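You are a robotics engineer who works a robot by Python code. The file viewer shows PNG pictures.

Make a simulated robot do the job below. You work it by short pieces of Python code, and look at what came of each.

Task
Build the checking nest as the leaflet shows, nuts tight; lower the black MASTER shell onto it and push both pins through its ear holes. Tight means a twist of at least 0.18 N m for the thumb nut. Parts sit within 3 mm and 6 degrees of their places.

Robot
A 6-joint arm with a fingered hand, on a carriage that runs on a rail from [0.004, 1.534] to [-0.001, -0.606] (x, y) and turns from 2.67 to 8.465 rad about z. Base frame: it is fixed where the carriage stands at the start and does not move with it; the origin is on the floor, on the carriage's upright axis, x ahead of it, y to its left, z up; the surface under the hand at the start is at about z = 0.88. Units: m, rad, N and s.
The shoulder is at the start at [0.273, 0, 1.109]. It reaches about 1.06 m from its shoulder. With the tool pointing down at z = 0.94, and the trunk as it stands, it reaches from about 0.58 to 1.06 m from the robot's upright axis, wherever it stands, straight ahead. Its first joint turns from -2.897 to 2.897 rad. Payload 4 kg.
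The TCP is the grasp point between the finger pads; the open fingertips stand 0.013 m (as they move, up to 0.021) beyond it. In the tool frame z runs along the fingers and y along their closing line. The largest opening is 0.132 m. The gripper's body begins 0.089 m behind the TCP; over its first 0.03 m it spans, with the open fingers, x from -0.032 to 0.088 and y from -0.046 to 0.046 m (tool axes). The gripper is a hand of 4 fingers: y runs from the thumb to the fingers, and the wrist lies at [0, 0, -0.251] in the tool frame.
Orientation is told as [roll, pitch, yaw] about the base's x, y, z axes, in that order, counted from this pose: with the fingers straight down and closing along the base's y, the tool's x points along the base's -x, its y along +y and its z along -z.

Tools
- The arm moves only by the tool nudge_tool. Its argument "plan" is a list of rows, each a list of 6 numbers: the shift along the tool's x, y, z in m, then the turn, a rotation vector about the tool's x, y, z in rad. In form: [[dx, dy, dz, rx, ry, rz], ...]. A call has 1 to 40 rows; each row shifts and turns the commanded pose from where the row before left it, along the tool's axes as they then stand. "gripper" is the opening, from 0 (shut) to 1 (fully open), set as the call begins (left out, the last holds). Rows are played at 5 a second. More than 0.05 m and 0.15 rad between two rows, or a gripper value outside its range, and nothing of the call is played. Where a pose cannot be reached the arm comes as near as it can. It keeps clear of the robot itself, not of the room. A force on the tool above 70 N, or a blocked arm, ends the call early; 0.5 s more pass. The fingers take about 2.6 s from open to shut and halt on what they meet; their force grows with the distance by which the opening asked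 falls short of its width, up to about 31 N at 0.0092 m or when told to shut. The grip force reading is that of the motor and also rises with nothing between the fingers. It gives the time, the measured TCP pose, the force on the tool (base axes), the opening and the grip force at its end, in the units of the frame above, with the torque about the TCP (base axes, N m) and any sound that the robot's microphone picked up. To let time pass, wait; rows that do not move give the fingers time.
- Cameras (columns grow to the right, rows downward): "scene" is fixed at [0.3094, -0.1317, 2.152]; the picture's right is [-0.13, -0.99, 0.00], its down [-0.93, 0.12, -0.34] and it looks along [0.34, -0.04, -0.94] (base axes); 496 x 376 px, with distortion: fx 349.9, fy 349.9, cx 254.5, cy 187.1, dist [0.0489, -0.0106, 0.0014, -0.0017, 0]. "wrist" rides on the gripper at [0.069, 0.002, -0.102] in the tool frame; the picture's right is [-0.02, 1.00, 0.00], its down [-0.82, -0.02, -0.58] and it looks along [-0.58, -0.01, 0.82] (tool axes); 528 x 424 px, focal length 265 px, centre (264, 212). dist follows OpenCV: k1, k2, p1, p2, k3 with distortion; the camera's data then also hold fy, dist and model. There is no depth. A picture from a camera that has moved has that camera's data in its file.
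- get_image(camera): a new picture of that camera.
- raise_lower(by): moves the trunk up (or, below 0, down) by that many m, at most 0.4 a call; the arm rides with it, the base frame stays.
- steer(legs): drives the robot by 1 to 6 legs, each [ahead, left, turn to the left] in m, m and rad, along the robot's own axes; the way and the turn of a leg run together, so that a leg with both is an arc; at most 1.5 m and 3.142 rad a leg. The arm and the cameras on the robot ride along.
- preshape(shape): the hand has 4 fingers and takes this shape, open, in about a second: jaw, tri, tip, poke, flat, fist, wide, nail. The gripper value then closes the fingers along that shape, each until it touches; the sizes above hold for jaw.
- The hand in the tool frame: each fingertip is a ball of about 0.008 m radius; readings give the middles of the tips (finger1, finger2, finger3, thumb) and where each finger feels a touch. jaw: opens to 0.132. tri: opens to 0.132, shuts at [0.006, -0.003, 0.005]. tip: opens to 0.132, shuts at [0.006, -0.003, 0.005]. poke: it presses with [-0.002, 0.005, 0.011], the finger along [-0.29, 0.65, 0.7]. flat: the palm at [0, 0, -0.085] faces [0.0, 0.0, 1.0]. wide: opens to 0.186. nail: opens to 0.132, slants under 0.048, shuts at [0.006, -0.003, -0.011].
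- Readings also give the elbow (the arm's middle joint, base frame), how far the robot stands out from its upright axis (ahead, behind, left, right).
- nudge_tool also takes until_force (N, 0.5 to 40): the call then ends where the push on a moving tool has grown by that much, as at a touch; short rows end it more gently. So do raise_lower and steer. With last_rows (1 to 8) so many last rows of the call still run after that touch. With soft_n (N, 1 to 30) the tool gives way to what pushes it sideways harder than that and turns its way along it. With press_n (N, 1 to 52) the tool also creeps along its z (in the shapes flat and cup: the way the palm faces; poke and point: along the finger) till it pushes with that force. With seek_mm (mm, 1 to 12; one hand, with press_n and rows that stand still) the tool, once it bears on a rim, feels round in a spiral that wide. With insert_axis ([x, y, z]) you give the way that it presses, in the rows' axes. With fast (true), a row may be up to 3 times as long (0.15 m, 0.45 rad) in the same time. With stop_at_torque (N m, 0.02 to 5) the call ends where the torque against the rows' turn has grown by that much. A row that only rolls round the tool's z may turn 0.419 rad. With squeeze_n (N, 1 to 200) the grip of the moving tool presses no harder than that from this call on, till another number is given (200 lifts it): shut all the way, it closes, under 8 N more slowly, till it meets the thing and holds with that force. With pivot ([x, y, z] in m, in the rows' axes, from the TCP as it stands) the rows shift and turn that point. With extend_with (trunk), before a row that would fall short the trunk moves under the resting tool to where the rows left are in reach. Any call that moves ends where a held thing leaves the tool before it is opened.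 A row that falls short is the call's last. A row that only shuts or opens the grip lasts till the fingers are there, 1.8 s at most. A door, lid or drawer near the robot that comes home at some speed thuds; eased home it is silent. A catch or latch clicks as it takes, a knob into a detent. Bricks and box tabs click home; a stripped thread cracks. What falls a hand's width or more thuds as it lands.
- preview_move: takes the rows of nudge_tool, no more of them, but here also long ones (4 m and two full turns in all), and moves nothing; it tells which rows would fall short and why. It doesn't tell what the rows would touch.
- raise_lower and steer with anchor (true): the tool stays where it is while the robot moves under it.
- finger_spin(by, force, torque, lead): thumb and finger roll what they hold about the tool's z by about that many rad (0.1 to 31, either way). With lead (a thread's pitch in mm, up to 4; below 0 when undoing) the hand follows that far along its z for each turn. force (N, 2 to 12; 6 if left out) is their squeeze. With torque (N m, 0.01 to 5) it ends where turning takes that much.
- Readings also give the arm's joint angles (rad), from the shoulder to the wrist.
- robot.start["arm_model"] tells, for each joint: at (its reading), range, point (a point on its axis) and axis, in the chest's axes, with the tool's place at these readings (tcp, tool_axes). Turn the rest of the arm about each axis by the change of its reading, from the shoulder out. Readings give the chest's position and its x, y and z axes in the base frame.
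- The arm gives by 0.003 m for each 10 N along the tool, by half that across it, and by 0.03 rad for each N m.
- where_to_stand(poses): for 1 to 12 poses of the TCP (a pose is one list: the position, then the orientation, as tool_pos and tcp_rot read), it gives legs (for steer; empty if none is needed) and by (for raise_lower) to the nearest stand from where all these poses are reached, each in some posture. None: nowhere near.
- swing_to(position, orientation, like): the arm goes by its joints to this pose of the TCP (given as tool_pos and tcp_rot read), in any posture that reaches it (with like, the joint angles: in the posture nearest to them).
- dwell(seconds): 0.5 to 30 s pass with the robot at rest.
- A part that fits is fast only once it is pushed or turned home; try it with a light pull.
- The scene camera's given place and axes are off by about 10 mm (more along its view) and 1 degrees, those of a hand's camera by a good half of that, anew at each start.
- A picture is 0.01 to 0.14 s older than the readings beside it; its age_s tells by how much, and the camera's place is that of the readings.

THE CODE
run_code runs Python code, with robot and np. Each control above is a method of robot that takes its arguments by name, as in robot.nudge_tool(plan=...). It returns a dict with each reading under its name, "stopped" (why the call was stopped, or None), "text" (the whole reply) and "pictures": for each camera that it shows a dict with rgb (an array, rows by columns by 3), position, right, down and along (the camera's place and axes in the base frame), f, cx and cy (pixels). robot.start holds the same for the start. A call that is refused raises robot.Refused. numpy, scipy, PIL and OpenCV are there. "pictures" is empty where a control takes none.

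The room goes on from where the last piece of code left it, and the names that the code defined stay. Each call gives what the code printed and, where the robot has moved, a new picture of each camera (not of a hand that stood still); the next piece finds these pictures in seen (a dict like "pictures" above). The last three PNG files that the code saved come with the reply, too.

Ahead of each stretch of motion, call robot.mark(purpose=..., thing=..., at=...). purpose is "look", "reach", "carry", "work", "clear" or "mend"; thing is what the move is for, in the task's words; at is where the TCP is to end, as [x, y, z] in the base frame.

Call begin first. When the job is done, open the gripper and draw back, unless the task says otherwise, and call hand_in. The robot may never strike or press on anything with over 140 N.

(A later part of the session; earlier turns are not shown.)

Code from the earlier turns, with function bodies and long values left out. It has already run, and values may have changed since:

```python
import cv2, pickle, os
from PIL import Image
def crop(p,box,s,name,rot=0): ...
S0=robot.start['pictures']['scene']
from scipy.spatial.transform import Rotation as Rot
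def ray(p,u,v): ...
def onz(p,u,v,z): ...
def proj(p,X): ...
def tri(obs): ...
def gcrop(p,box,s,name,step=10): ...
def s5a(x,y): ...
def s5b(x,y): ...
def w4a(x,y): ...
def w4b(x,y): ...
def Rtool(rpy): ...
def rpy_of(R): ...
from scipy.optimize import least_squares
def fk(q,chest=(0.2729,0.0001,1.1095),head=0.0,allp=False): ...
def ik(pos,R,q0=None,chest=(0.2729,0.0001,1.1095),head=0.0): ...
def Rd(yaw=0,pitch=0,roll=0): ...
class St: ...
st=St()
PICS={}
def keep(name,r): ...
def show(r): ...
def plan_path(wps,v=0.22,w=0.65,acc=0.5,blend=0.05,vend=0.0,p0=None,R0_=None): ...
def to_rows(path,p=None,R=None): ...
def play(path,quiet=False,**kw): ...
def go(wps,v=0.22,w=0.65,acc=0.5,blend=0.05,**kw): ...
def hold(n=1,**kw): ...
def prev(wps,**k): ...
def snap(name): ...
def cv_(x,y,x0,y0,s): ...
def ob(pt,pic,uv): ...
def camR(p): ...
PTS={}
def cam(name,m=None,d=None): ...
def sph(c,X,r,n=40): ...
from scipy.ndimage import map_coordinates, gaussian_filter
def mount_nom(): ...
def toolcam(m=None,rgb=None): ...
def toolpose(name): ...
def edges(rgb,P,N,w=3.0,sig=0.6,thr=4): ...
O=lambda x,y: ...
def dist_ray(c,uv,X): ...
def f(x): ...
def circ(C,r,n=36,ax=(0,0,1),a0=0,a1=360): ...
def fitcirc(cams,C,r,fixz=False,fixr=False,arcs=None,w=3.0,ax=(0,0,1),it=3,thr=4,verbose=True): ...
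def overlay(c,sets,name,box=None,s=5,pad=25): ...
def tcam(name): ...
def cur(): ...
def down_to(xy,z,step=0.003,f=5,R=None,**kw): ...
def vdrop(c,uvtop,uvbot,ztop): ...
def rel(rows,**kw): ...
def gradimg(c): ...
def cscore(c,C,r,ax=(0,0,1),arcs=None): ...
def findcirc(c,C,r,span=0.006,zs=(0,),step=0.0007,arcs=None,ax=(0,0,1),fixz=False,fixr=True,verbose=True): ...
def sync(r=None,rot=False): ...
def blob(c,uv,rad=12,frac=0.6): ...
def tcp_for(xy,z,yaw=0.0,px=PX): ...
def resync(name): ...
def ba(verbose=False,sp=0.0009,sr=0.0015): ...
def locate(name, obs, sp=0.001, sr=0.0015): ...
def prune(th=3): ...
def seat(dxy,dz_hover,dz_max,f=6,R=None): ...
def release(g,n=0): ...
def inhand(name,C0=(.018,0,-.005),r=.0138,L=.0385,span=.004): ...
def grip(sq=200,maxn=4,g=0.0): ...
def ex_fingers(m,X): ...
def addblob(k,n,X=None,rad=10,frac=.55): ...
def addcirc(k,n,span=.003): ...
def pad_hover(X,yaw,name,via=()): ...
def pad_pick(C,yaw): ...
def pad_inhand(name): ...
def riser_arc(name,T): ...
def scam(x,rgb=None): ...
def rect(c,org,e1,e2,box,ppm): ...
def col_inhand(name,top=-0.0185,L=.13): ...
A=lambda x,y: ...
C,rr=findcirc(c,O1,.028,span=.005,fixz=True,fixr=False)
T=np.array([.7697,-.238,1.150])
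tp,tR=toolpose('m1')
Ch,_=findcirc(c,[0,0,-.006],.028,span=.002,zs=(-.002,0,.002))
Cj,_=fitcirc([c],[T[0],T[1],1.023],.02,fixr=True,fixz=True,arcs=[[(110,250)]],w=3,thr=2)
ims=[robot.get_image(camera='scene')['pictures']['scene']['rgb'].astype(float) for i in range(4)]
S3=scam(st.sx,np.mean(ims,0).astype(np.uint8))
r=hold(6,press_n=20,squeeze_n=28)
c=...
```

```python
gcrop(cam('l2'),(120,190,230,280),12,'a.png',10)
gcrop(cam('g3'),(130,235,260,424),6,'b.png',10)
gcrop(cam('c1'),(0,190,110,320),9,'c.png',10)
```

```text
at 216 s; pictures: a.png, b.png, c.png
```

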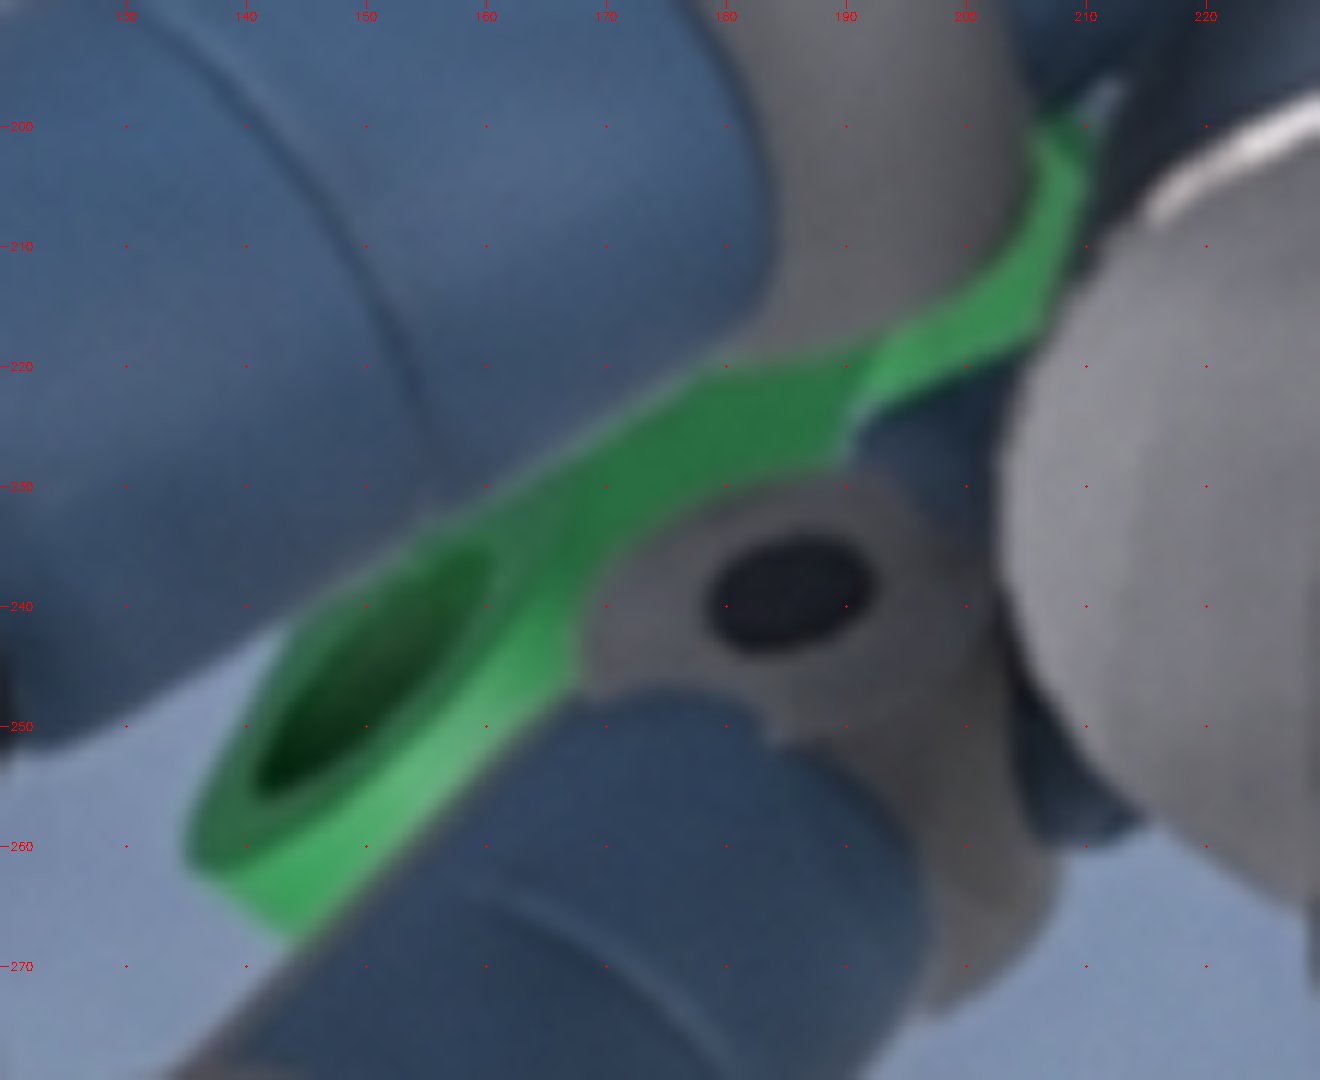

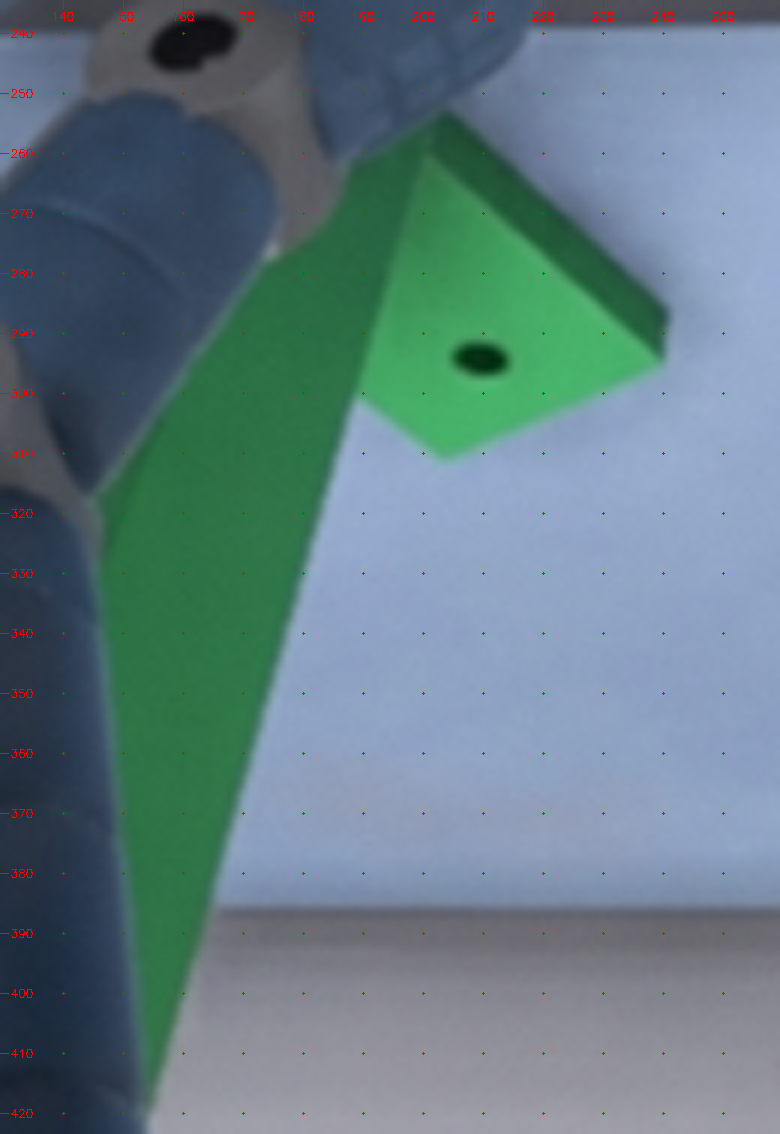

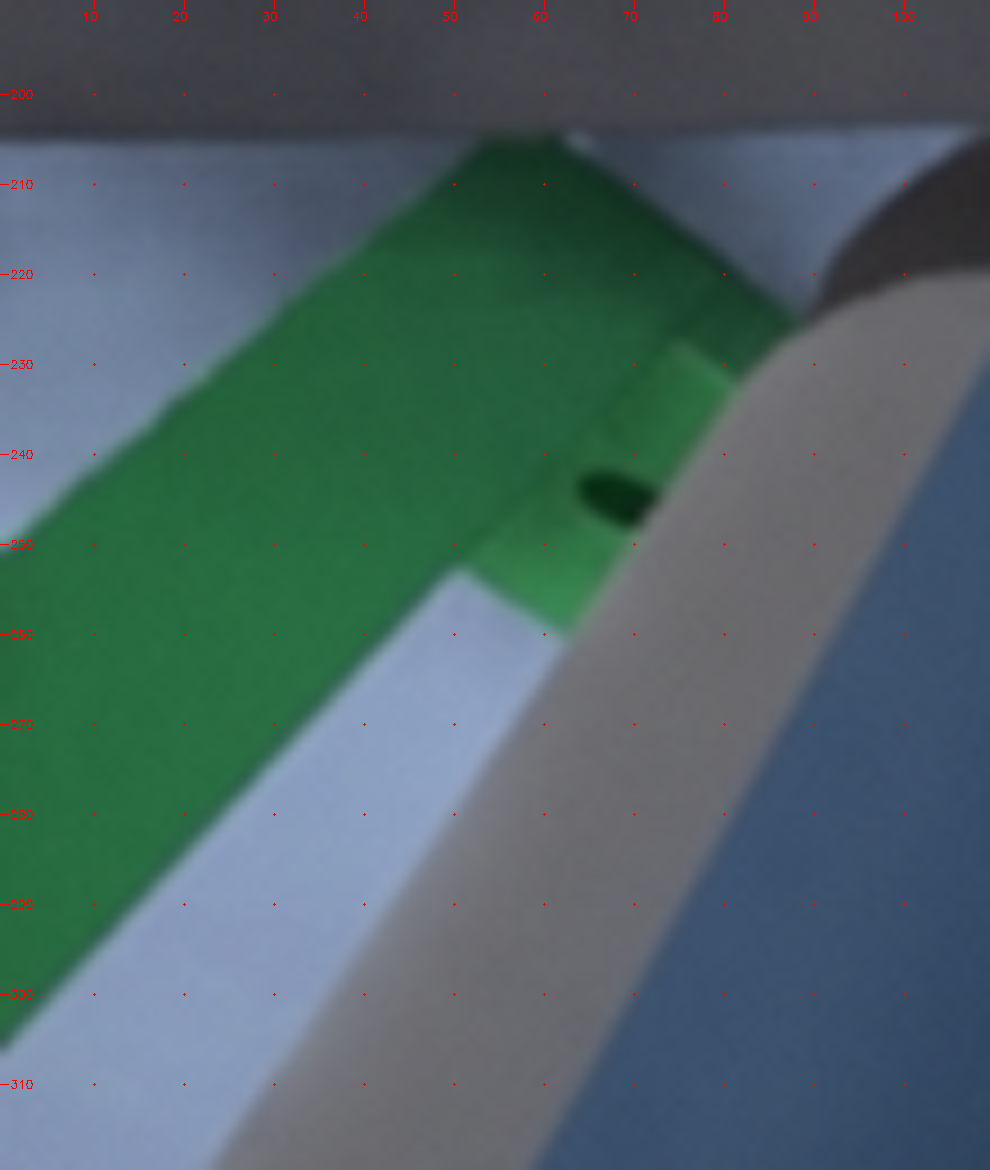

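```python
G=lambda x,y:cv_(x,y,130,235,6);J=lambda x,y:cv_(x,y,170,295,8);C1_=lambda x,y:cv_(x,y,0,190,9);L2=lambda x,y:cv_(x,y,120,190,12);SS=lambda x,y:cv_(x,y,270,125,24);SB=lambda x,y:cv_(x,y,325,175,11)
def brR(th): return Rot.from_euler('z',th).as_matrix()
def brpts(D):
    W,a,t,b,hf,Hb=D[:6]
    return dict(eLt=(b,W/2,hf),eLb=(b,W/2,0),eRt=(b,-W/2,hf),stud=(0,0,hf),dow=(-.03,0,hf),inL=(-a,W/2,hf),bkR=(-a-t,-W/2,0),bkL=(-a-t,W/2,0),bore=(-a-t,0,Hb),boreO=(-a,0,Hb))
SC=scam(st.sx,S0['rgb'])
o1=[('eLt',cam('g3'),G(664,362)),('eLb',cam('g3'),G(670,312)),('eLt',cam('j1'),J(846,356)),('eLb',cam('j1'),J(846,288)),('eRt',cam('g3'),G(445,462)),('stud',cam('g3'),G(480,359)),('stud',cam('j1'),J(661,356)),('stud',SC,SS(470,527)),
('dow',cam('c1'),C1_(618,498)),('inL',cam('g3'),G(426,152)),('inL',cam('j1'),J(633,182)),('inL',cam('c1'),C1_(680,340)),('bkR',cam('j1'),J(288,148)),('bkR',SC,SS(828,750)),('bkL',SC,SS(610,915)),('bore',cam('l2'),L2(375,670)),('bore',SC,SS(815,465))]
def f(x):
    P=brpts(x[3:]);return np.concatenate([proj(c,np.r_[x[:2],.88]+brR(x[2])@P[k])[0]-uv for k,c,uv in o1])
s=least_squares(f,[.95,-.33,.85,.048,.04,.024,.02,.012,.14],x_scale=.001,loss='soft_l1');print(s.x,s.fun.round(1));B1=s.x[:3];BD=np.r_[s.x[3:],.014]
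def brwire(D,n=14):
    W,a,t,b,hf,Hb,rb=D;E=[]
    def ln(p,q): E.append(np.linspace(p,q,n))
    for v in(W/2,-W/2):
        ln((-a-t,v,0),(b,v,0));ln((-a,v,hf),(b,v,hf));ln((b,v,0),(b,v,hf));ln((-a,v,hf),(-a,v,Hb));ln((-a-t,v,0),(-a-t,v,Hb))
    for u,z in((b,0),(b,hf),(-a,hf),(-a-t,0)): ln((u,W/2,z),(u,-W/2,z))
    for u in(-a,-a-t):
        E.append(circ((u,0,Hb),W/2,n,(1,0,0),0,180));E.append(circ((u,0,Hb),rb,2*n,(1,0,0)))
    E.append(circ((0,0,hf),.0045,n));E.append(circ((-.03,0,hf),.0045,n))
    return E
def brworld(B,z0,D=None): return np.concatenate(brwire(BD if D is None else D))@brR(B[2]).T+np.r_[B[:2],z0]
o2=[('stud',S3,SB(980,295)),('dow',S3,SB(1013,376)),('eLt',S3,SB(900,255)),('eRt',S3,SB(1030,233)),('bkL',S3,SB(962,490)),('bore',S3,SB(1212,368))]
def f2(x):
    P=brpts(BD);return np.concatenate([proj(c,np.r_[x[:2],.884]+brR(x[2])@P[k])[0]-uv for k,c,uv in o2])
s=least_squares(f2,[.67,-.77,0],x_scale=.001);B2=s.x;print(B2,s.fun.round(1))
overlay(cam('l2'),[brworld(B1,.88)],'a.png',s=8,pad=8);overlay(SC,[brworld(B1,.88)],'b.png',s=20,pad=5);overlay(S3,[brworld(B2,.884)],'c.png',s=20,pad=5)
```

```text
[ 0.9576 -0.3338  0.5763  0.0477  0.0392  0.0243  0.0181  0.0109  0.1272] [ 0.   0.4 -0.1 -0.3  0.6 -0.3  0.2 -0.1 -0.3 -0.1 -0.2 -0.4 -0.2 -0.9  0.   0.2  0.5  0.5 -0.2  0.5  0.1 -0.4 -0.4  0.5 -0.3 -1.  -0.2 -0.1 -0.1 -0.2  0.5
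  0.3  0.2  0.2]
[ 0.6812 -0.7637  0.0577] [ 0.2 -0.2 -0.2  0.1 -0.3 -0.1  0.2 -0.  -0.1  0.1  0.3  0. ]
a.png box (127, 173, 234, 283) s 8
b.png box (276, 129, 313, 167) s 20
c.png box (399, 190, 447, 224) s 20
at 216 s; pictures: a.png, b.png, c.png
```

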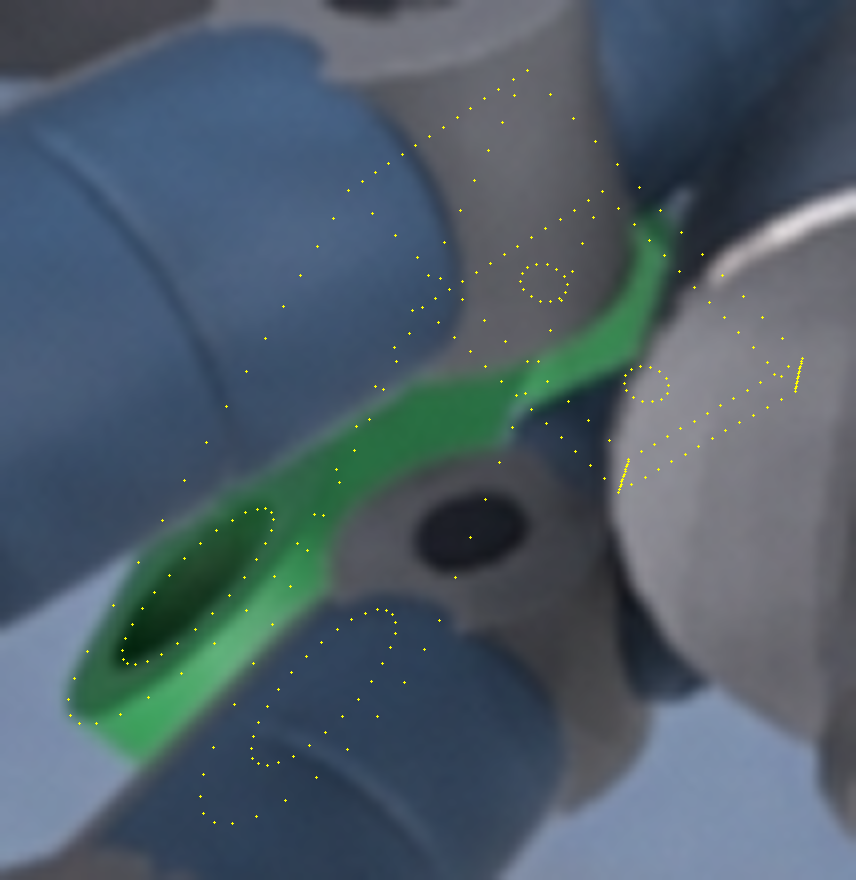

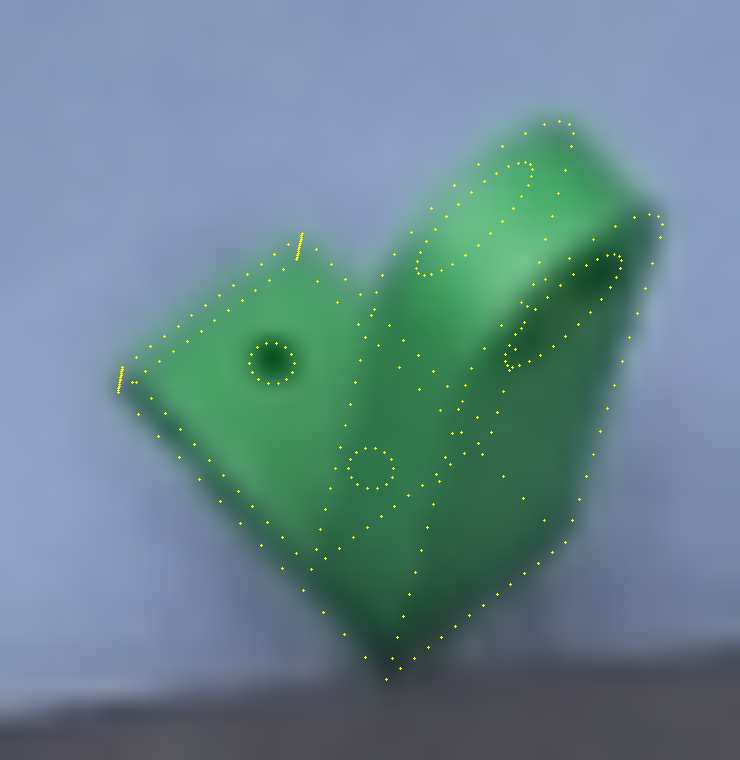

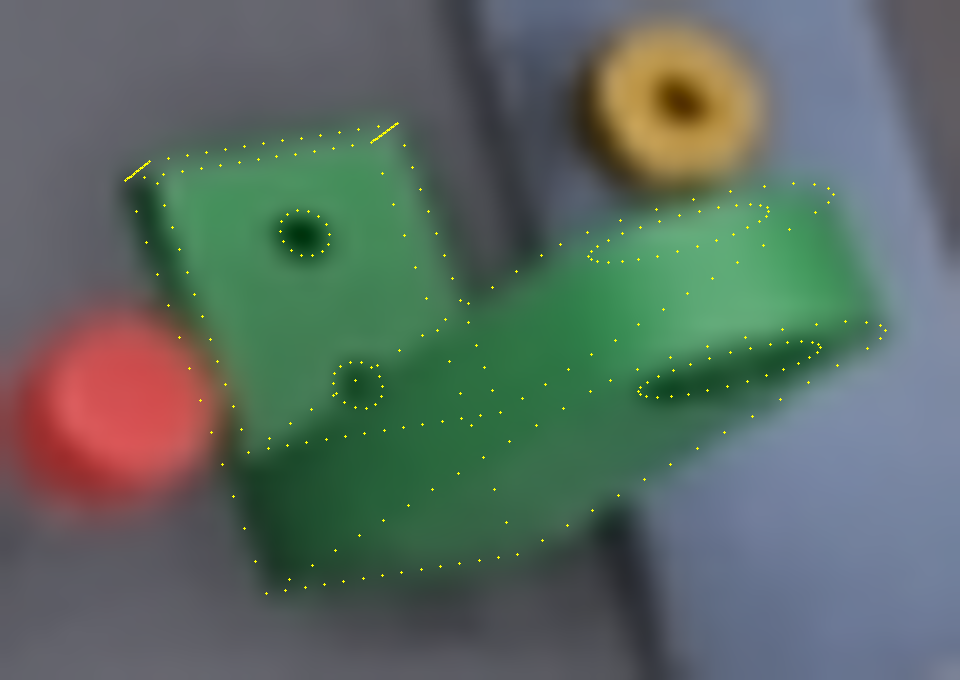

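```python
BD=np.array([.048,.040,.024,.018,.0115,.127,.014])
robot.mark(purpose='clear',thing='orange crown pad',at=[0.77,-0.238,1.215])
r=rel([[0,0,-0.003]]*3+[[0,0,0]]*1,gripper=0.46)
p=snap('m4');resync('m4')
def brgrip(B): return np.r_[B[:2],0]+brR(B[2])@[-.052,0,0]
g=brgrip(B1);yaw=B1[2]-np.pi/2
robot.mark(purpose='reach',thing='green bracket',at=[float(g[0]),float(g[1]),0.988])
r=go([(st.cp+[0,0,0.045],Rd()),((0.895,-0.345,1.21),Rd(yaw*.8)),((g[0],g[1],1.12),Rd(yaw)),((g[0],g[1],1.065),Rd(yaw))],v=0.2,blend=0.03,gripper=0.42)
p=snap('b1h');resync('b1h')
overlay(cam('b1h'),[brworld(B1,.88)],'a.png',s=7,pad=15)
```

```text
t 217.4 pos [0.7688, -0.2377, 1.1719] rot [0.002, -0.003, 0.003] F [1.0, 0.7, 0.3] T [-0.04, 0.02, 0.01] w 0.0621 gf 0.0 stop None
    joints allow a turn about the tool's z of: [4.538, -1.222]
t 220.4 pos [0.915, -0.3628, 1.0646] rot [0.0, 0.004, -0.993] F [0.6, -0.3, -0.2] T [0.0, 0.0, 0.03] w 0.0551 gf 0.0 stop None
    joints allow a turn about the tool's z of: [3.84, -2.094]
a.png box (218, 61, 350, 207) s 7
at 220 s; pictures: scene, wrist, a.png
```

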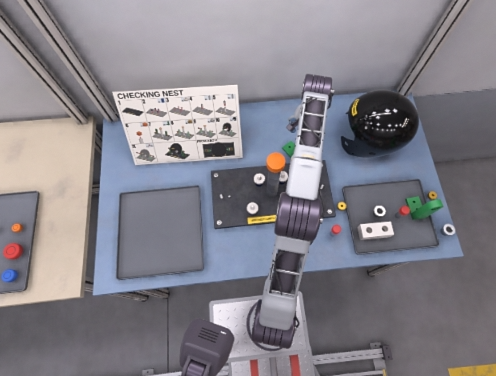

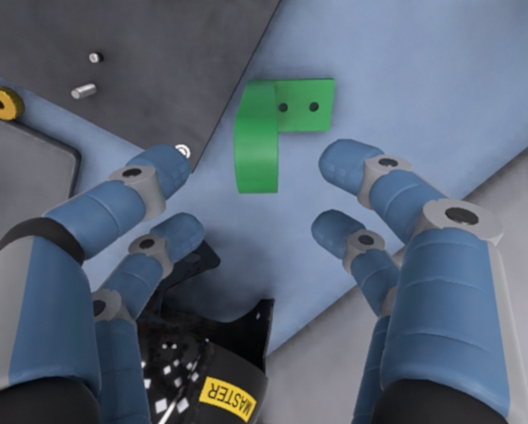

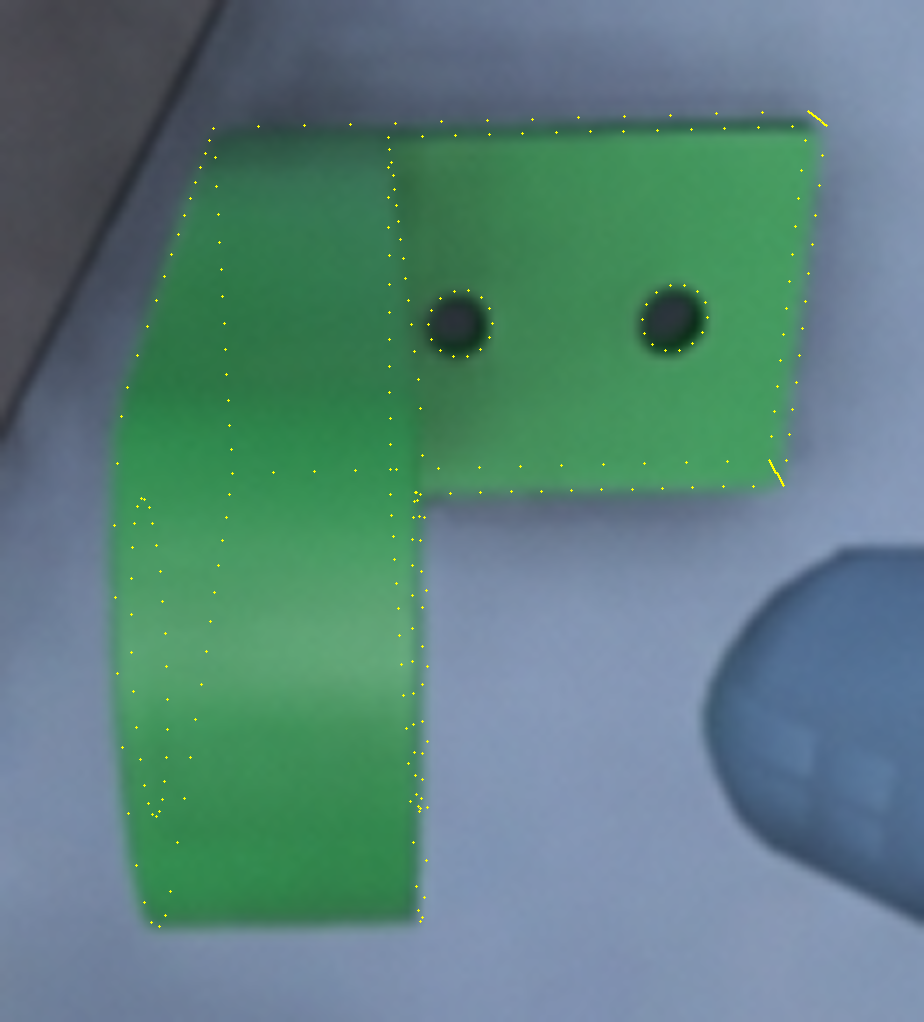

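```python
def br_inside(P,D=None,eps=.0004):
    W,a,t,b,hf,Hb,rb=BD if D is None else D;u,v,z=P[...,0],P[...,1],P[...,2]
    foot=(u>-a-t+eps)&(u<b-eps)&(np.abs(v)<W/2-eps)&(z>eps)&(z<hf-eps)&(np.hypot(u,v)>.0045+eps)&(np.hypot(u+.03,v)>.0045+eps)
    rr=np.hypot(v,z-Hb)
    up=(u>-a-t+eps)&(u<-a-eps)&(((np.abs(v)<W/2-eps)&(z>eps)&(z<Hb))|(rr<W/2-eps))&(rr>rb+eps)
    return foot|up
def br_fit(cams,pos,R,free=(1,1,1,1,1,1),sig=(.003,.003,.003,.03,.03,.03),w=3,it=3,name=None,s=6):
    pos0=np.array(pos);R0_=R.copy();x=np.zeros(6);E=brwire(BD,20)
    P=np.concatenate([e[1:-1] for e in E]);T=np.concatenate([e[2:]-e[:-2] for e in E]);T/=np.linalg.norm(T,axis=1)[:,None]
    pose=lambda x:(pos0+x[:3],Rot.from_rotvec(x[3:]).as_matrix()@R0_)
    sg=np.where(free,sig,1e-6)
    for k in range(it):
        p,Rr=pose(x);data=[]
        for c in cams:
            o=Rr.T@(c['position']-p);dd=o-P;dd/=np.linalg.norm(dd,axis=1)[:,None]
            vis=~br_inside(P[:,None]+dd[:,None]*np.arange(.001,.16,.001)[None,:,None]).any(1)
            Pv,Tv=P[vis],T[vis];uv=proj(c,Pv@Rr.T+p);t=proj(c,(Pv+Tv*1e-4)@Rr.T+p)-uv;N=np.c_[t[:,1],-t[:,0]];N/=np.linalg.norm(N,axis=1)[:,None]+1e-12
            Ed,ok=edges(c['rgb'],uv,N,w if k==0 else 2.0)
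            a=c['rgb'].astype(float);gr=(a[...,1]-np.maximum(a[...,0],a[...,2]))/(a[...,1]+8)
            gs=[map_coordinates(gr,[(Ed+q*N)[:,1],(Ed+q*N)[:,0]],order=1,mode='nearest') for q in(-2,2)]
            ok&=np.maximum(*gs)>.13;data.append((c,Pv[ok],Ed[ok],N[ok]))
        def f(x):
            p,Rr=pose(x);return np.r_[np.concatenate([((proj(c,Pv@Rr.T+p)-Ed)*N).sum(1) for c,Pv,Ed,N in data]),x/sg*.5]
        so=least_squares(f,x,loss='cauchy',f_scale=.5,x_scale=.001);x=so.x
    p,Rr=pose(x);print('bracket',p,Rot.from_matrix(Rr).as_euler('xyz'),'n',len(so.fun),'med',np.median(np.abs(so.fun)).round(2))
    if name: overlay(cams[0],[data[0][1]@Rr.T+p],name,s=s,pad=20)
    return p,Rr
bp,bR=br_fit([cam('b1h')],np.r_[B1[:2],.88],brR(B1[2]),free=(1,1,0,0,0,1))
g=bp+bR@[-.052,0,0];yaw=np.arctan2(bR[1,0],bR[0,0])-np.pi/2
r=go([((g[0],g[1],1.04),Rd(yaw)),((g[0],g[1],0.992),Rd(yaw))],v=0.12,blend=0.01,gripper=0.36)
r=grip(200);print(r['fingertips'])
p=snap('b1g');tp,tR=toolpose('b1g')
hp,hR=br_fit([tcam('b1g')],tR.T@(bp-tp),tR.T@bR,name='a.png')
```

```text
bracket [ 0.9575 -0.3344  0.88  ] [-0.      0.      0.5704] n 192 med 0.15
t 221.9 pos [0.9127, -0.3628, 0.9926] rot [-0.007, -0.003, -0.999] F [-1.1, -0.5, -0.1] T [-0.03, -0.02, -0.01] w 0.0472 gf 0.1 stop None
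    joints allow a turn about the tool's z of: [3.84, -2.094]
t 223.9 pos [0.9122, -0.3625, 0.9916] rot [-0.004, -0.003, -1.001] F [-0.5, 0.1, 0.3] T [0.06, 0.02, 0.01] w 0.0197 gf 30.5 stop None
    mean force: [0.05, -0.08, 0.28]
    touch: [[0.0191, 0.014, 0.0045], [-0.0182, 0.0129, 0.0055], [-0.0188, -0.0112, 0.0042], [0.0182, -0.0097, 0.0049]]
    joints allow a turn about the tool's z of: [3.84, -2.094]
[[0.0184, 0.0185, 0.0044], [-0.0188, 0.0176, 0.005], [-0.0173, -0.0163, 0.0039], [0.019, -0.0146, 0.0049]]
bracket [-0.0008  0.0534  0.1125] [-3.1402 -0.0006  1.5879] n 173 med 0.13
a.png box (196, 74, 378, 307) s 6
at 224 s; pictures: scene, wrist, a.png
```

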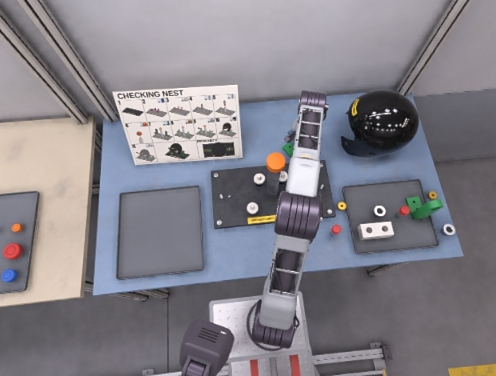

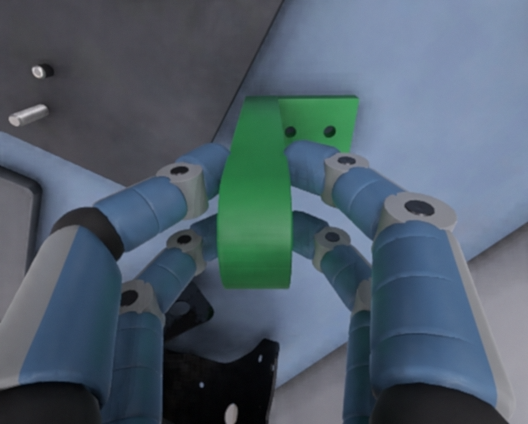

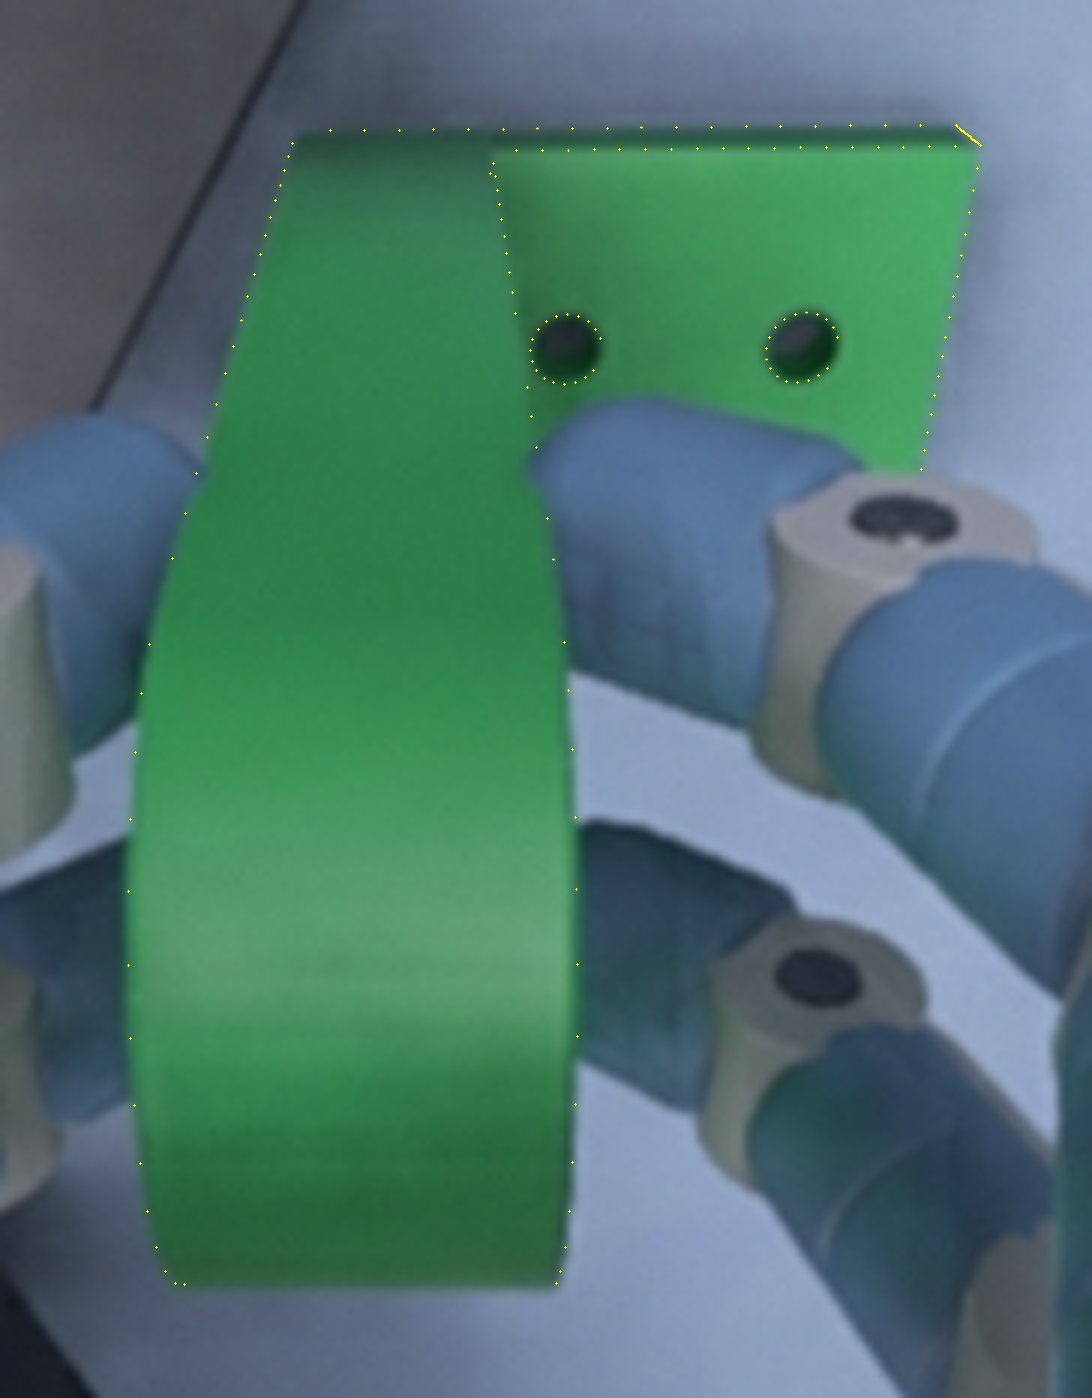

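```python
robot.mark(purpose='carry',thing='green bracket',at=[0.77,-0.102,1.009])
y0=rpy_of(st.cR)[2]
r=go([((st.cp[0],st.cp[1],1.11),Rd(y0)),((0.915,-0.24,1.11),Rd(-0.4)),((0.89,-0.102,1.10),Rd(-0.015)),((0.802,-0.102,1.048),Rd(-0.015))],v=0.2,acc=0.4,blend=0.04)
p=snap('n1');tp,tR=toolpose('n1');print(r['fingertips'])
hp,hR=br_fit([tcam('n1')],hp,hR)
c=cam('n1');overlay(c,[brworld([0,0,0],0)@(tR@hR).T+tp+tR@hp,np.array([PTS['studL'],PTS['dowelL']])],'a.png',box=(220,50,380,170),s=8)
```

```text
t 227.7 pos [0.8008, -0.1017, 1.0465] rot [0.0, -0.003, -0.02] F [-0.4, -0.1, -3.0] T [-0.04, -0.01, -0.03] w 0.0195 gf 31.2 stop None
    touch: [[0.0193, 0.0143, 0.004], [-0.0183, 0.0124, 0.0043], [-0.0186, -0.0116, 0.0035], [0.0178, -0.0096, 0.0036]]
    joints allow a turn about the tool's z of: [4.363, -1.571]
[[0.0184, 0.0185, 0.0044], [-0.0188, 0.0176, 0.005], [-0.0173, -0.0163, 0.0039], [0.019, -0.0146, 0.0049]]
bracket [-0.001   0.0527  0.1127] [-3.1416 -0.008   1.5901] n 163 med 0.19
a.png box (220, 50, 380, 170) s 8
at 228 s; pictures: scene, wrist, a.png
```

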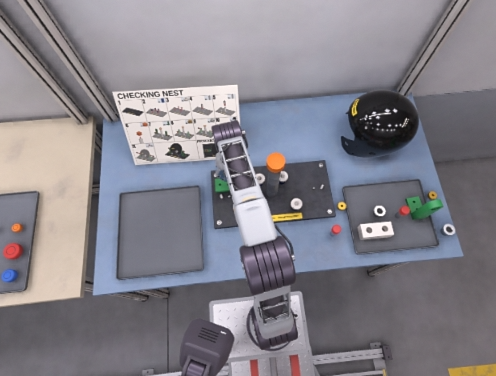

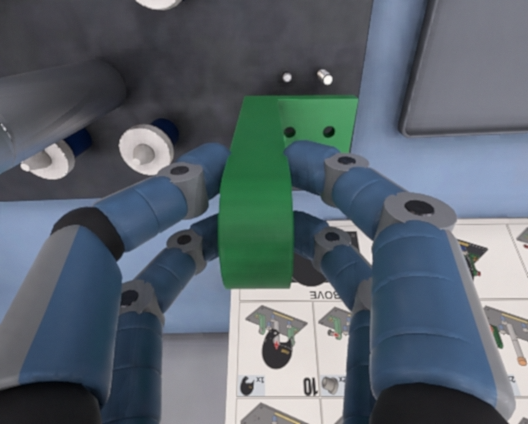

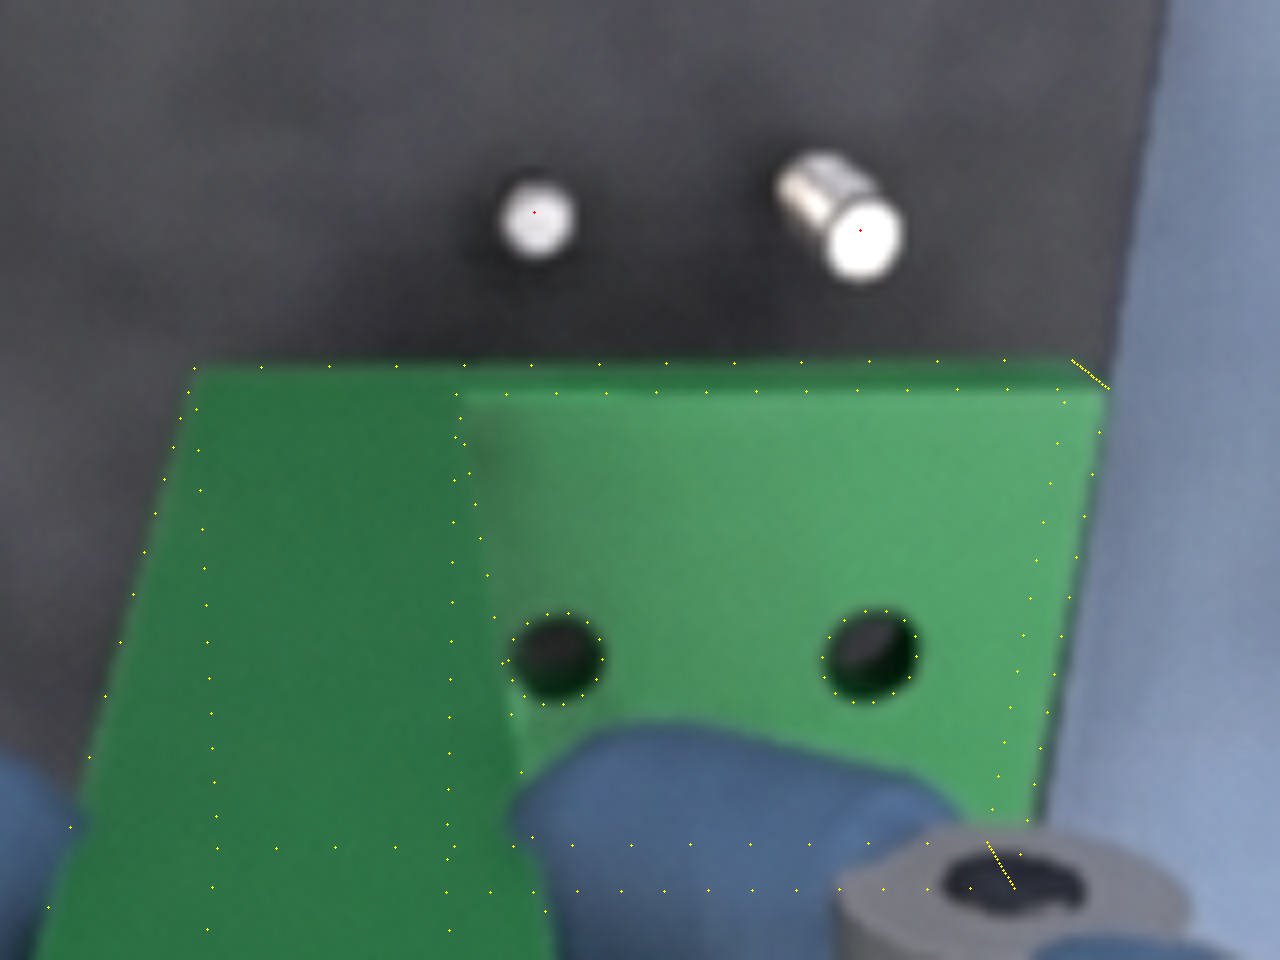

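```python
A=lambda x,y:cv_(x,y,220,50,8)
S=onz(c,*A(863,239),.9227);Dw=onz(c,*A(538,219),.9046);print(S,Dw)
def delta_to(name,hp,hR,pos,R):
    tp,tR=toolpose(name);Rt=R@hR.T;pt=pos-Rt@hp
    return pt-tp,Rt@tR.T
dp,dR=delta_to('n1',hp,hR,np.array([S[0],S[1],.927]),brR(np.radians(89.9)));print(dp,Rot.from_matrix(dR).as_rotvec())
robot.mark(purpose='work',thing='green bracket',at=[0.77,-0.102,1.009])
p0=st.cp.copy();Rn=dR@st.cR
r=go([(p0+[dp[0],dp[1],-.001],Rn),(p0+dp,Rn)],v=0.07,blend=0.006)
p=snap('n2');tp,tR=toolpose('n2');print('stud hole at',tp+tR@hp,Rot.from_matrix(tR@hR).as_euler('xyz'))
for n in('n1','n2'): findcirc(cam(n),[.8131,-.1946,.946],.02,span=.003,fixz=True)
overlay(cam('n2'),[brworld([0,0,0],0)@(tR@hR).T+tp+tR@hp,np.array([PTS['studL'],PTS['dowelL']])],'a.png',box=(220,50,380,170),s=8)
```

```text
[ 0.7714 -0.0486  0.9227] [ 0.7709 -0.0785  0.9046]
[-0.0304  0.0002 -0.0082] [0.007  0.0002 0.0397]
t 228.9 pos [0.7712, -0.1015, 1.0388] rot [-0.001, 0.007, 0.02] F [1.0, 1.3, -2.1] T [-0.03, -0.01, 0.0] w 0.0195 gf 30.8 stop None
    touch: [[0.0191, 0.0133, 0.0041], [-0.0181, 0.0125, 0.0043], [-0.019, -0.0115, 0.0039], [0.0179, -0.0106, 0.0038]]
    joints allow a turn about the tool's z of: [4.363, -1.571]
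stud hole at [ 0.772  -0.0496  0.926 ] [0.008  0.008  1.5704]
circle [ 0.8139 -0.1955  0.946 ] dia 0.04 med 0.12 n 41
circle [ 0.8101 -0.1907  0.946 ] dia 0.04 med 0.21 n 22
a.png box (220, 50, 380, 170) s 8
at 229 s; pictures: scene, wrist, a.png
```

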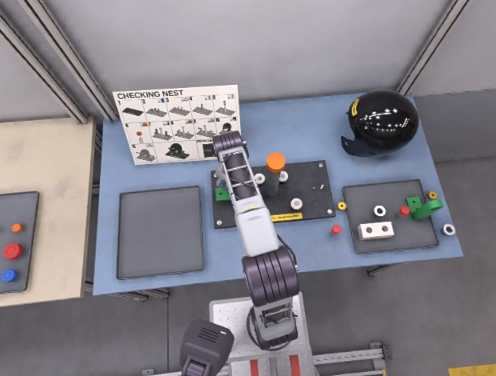

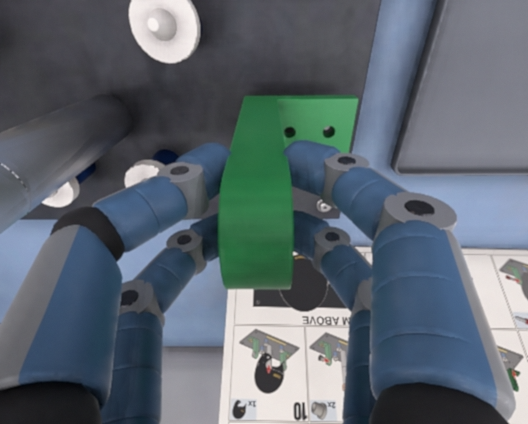

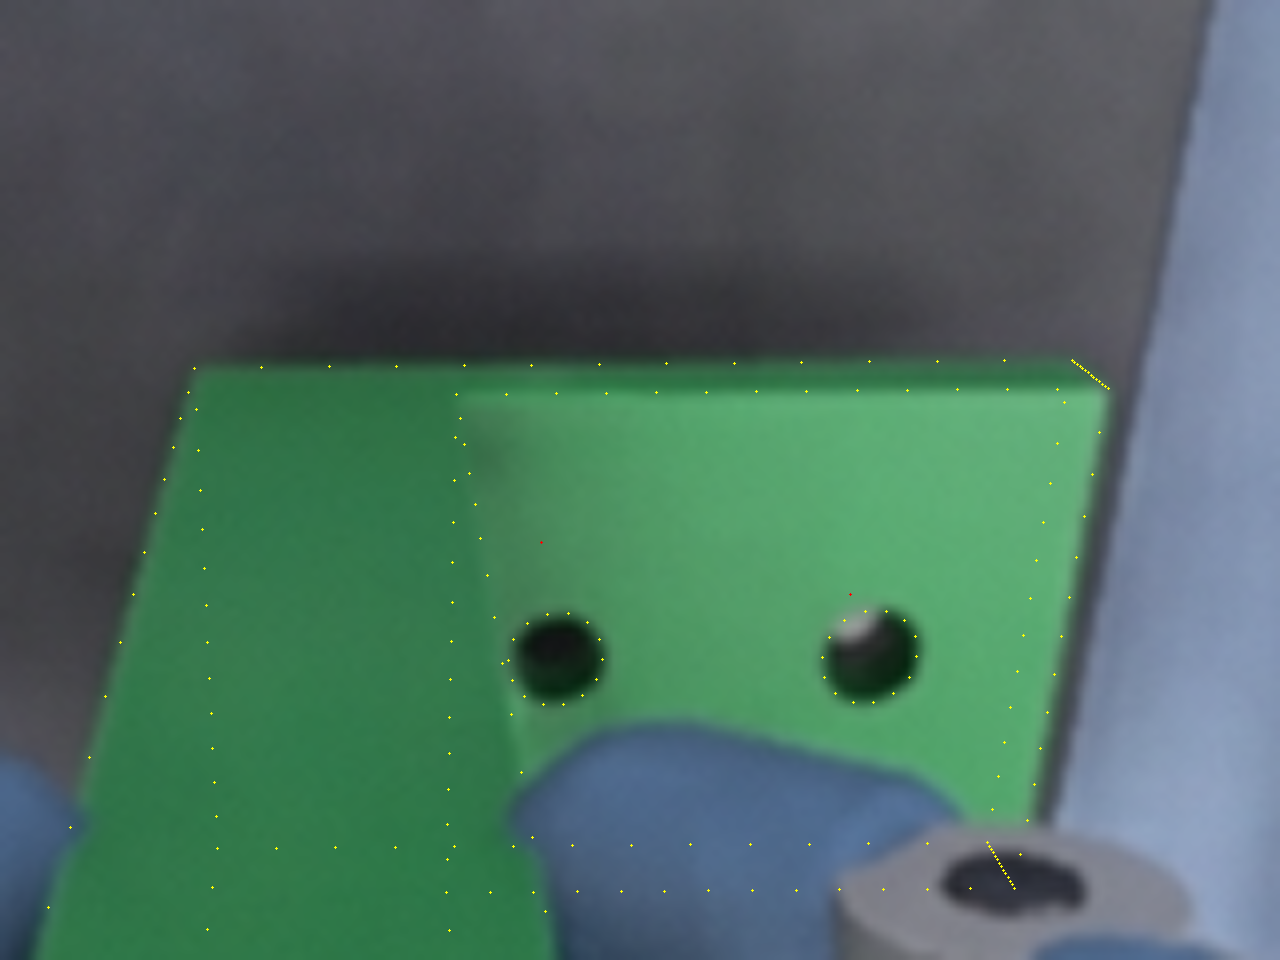

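```python
r=seat([-.0004,.0008],0.002,0.036,f=9)
p=snap('n3');tp,tR=toolpose('n3');hp2,hR2=br_fit([tcam('n3')],hp,hR);print('stud hole at',tp+tR@hp2,Rot.from_matrix(tR@hR2).as_euler('xyz'))
overlay(cam('n3'),[brworld([0,0,0],0)@(tR@hR2).T+tp+tR@hp2,np.array([PTS['studL'],PTS['dowelL']])],'a.png',box=(220,50,380,170),s=8)
```

```text
t 232.5 pos [0.772, -0.1009, 1.0077] rot [0.001, 0.007, 0.02] F [0.0, -0.6, -2.3] T [-0.01, 0.01, -0.02] w 0.0195 gf 30.9 stop stopped in row 14: the force on the tool changed by as much as was asked; the commanded pose now lies on the row's line, as far along as the tool got
    touch: [[0.0194, 0.0137, 0.004], [-0.0178, 0.0134, 0.0053], [-0.0189, -0.0104, 0.0036], [0.0179, -0.0097, 0.0036]]
    joints allow a turn about the tool's z of: [4.363, -1.571]
    stopped in row 14: the force on the tool changed by as much as was asked; the commanded pose now lies on the row's line, as far along as the tool got
bracket [-0.0012  0.0532  0.1123] [ 3.1379 -0.0032  1.5896] n 145 med 0.2
stud hole at [ 0.7704 -0.0478  0.8953] [0.0045 0.0023 1.5718]
a.png box (220, 50, 380, 170) s 8
at 232 s; pictures: scene, wrist, a.png
```

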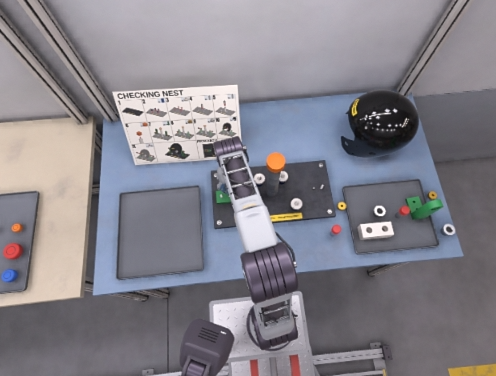

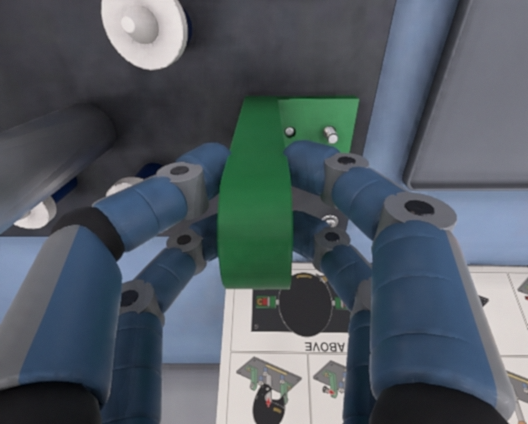

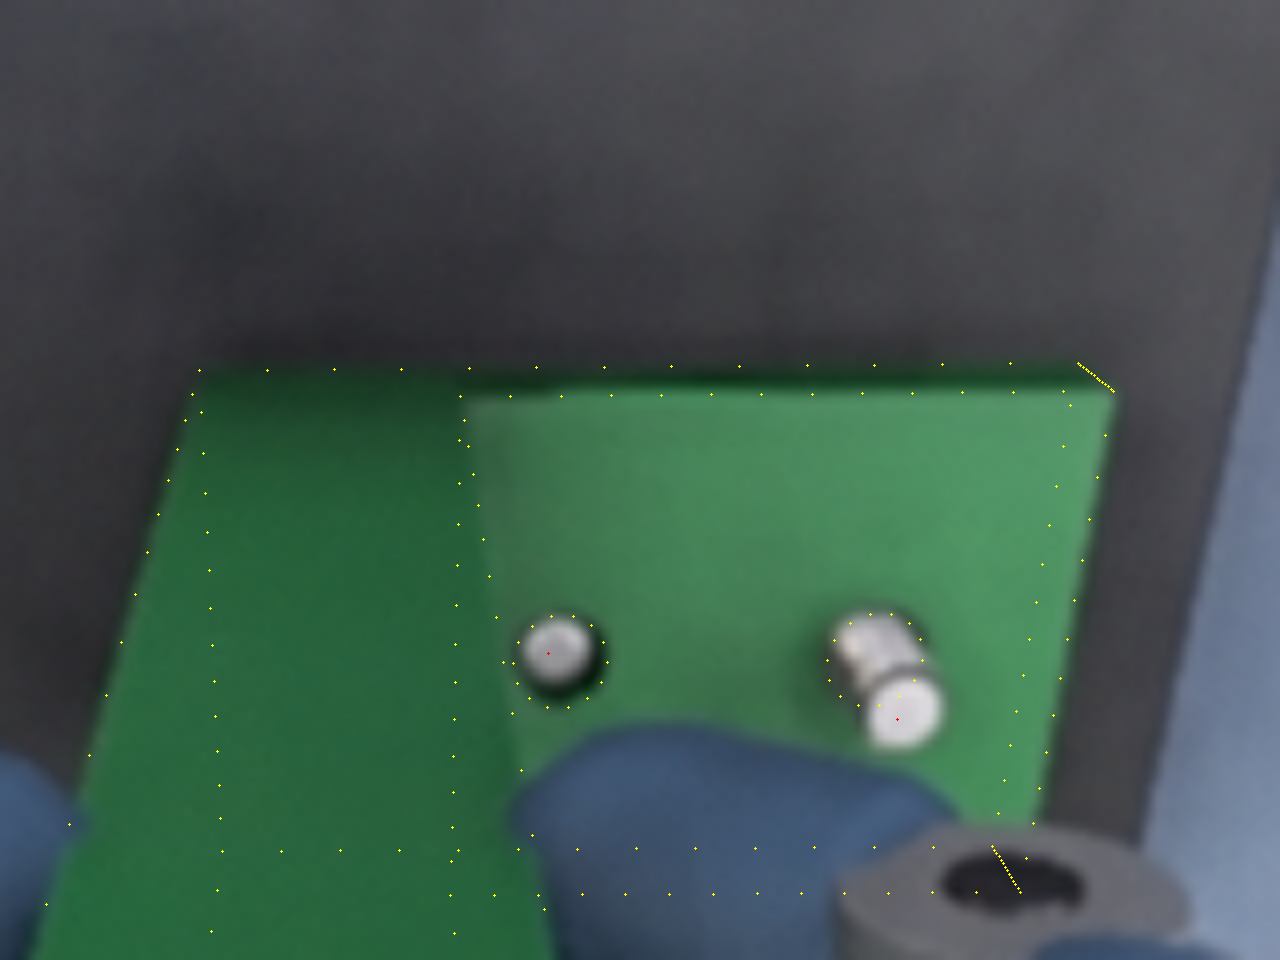

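```python
robot.mark(purpose='clear',thing='green bracket',at=[0.77,-0.10,1.08])
r=release(0.40);resync('n3')
g=brgrip(B2);yaw=B2[2]-np.pi/2
robot.mark(purpose='reach',thing='green bracket',at=[float(g[0]),float(g[1]),0.996])
r=go([(st.cp+[0,0,0.085],st.cR),((0.62,-0.13,1.10),Rd(-0.2)),((0.60,-0.30,1.10),Rd(-0.6))],v=0.24,blend=0.05)
r=robot.steer(legs=[[0,-0.20,0]]);st.last=r;show(r);print(r['robot x, y, heading'],r['chest position'])
p=snap('tr1');resync('tr1')
r=go([((g[0],g[1],1.10),Rd(yaw)),((g[0],g[1],1.07),Rd(yaw))],v=0.22,blend=0.015)
p=snap('b2h');resync('b2h')
bp,bR=br_fit([cam('b2h')],np.r_[B2[:2],.884],brR(B2[2]),free=(1,1,1,0,0,1),w=5,name='a.png')
Image.fromarray(cv2.resize(PICS['tr1']['rgb'],None,fx=2,fy=2,interpolation=cv2.INTER_CUBIC)).save('b.png')
```

```text
t 236.7 pos [0.5987, -0.2983, 1.1004] rot [0.009, -0.001, -0.601] F [0.9, -0.6, 0.2] T [-0.03, -0.03, -0.01] w 0.0537 gf 0.1 stop None
    joints allow a turn about the tool's z of: [4.363, -1.571]
t 238.4 pos [0.5973, -0.4987, 1.0997] rot [0.008, -0.003, -0.604] F [0.2, 0.5, -0.2] T [0.02, -0.02, 0.01] w 0.0537 gf 0.0 stop None
[-0.0004, -0.3837, 0.002] [0.3137, -0.3852, 0.965]
t 241.0 pos [0.6301, -0.7683, 1.0707] rot [-0.001, -0.002, -1.51] F [-0.4, -0.2, -0.1] T [0.02, 0.01, 0.02] w 0.0537 gf 0.0 stop None
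    joints allow a turn about the tool's z of: [3.84, -1.92]
bracket [ 0.6788 -0.7622  0.882 ] [-0.      0.      0.0773] n 236 med 0.2
a.png box (208, 51, 351, 207) s 6
at 241 s; pictures: scene, wrist, a.png, b.png
```

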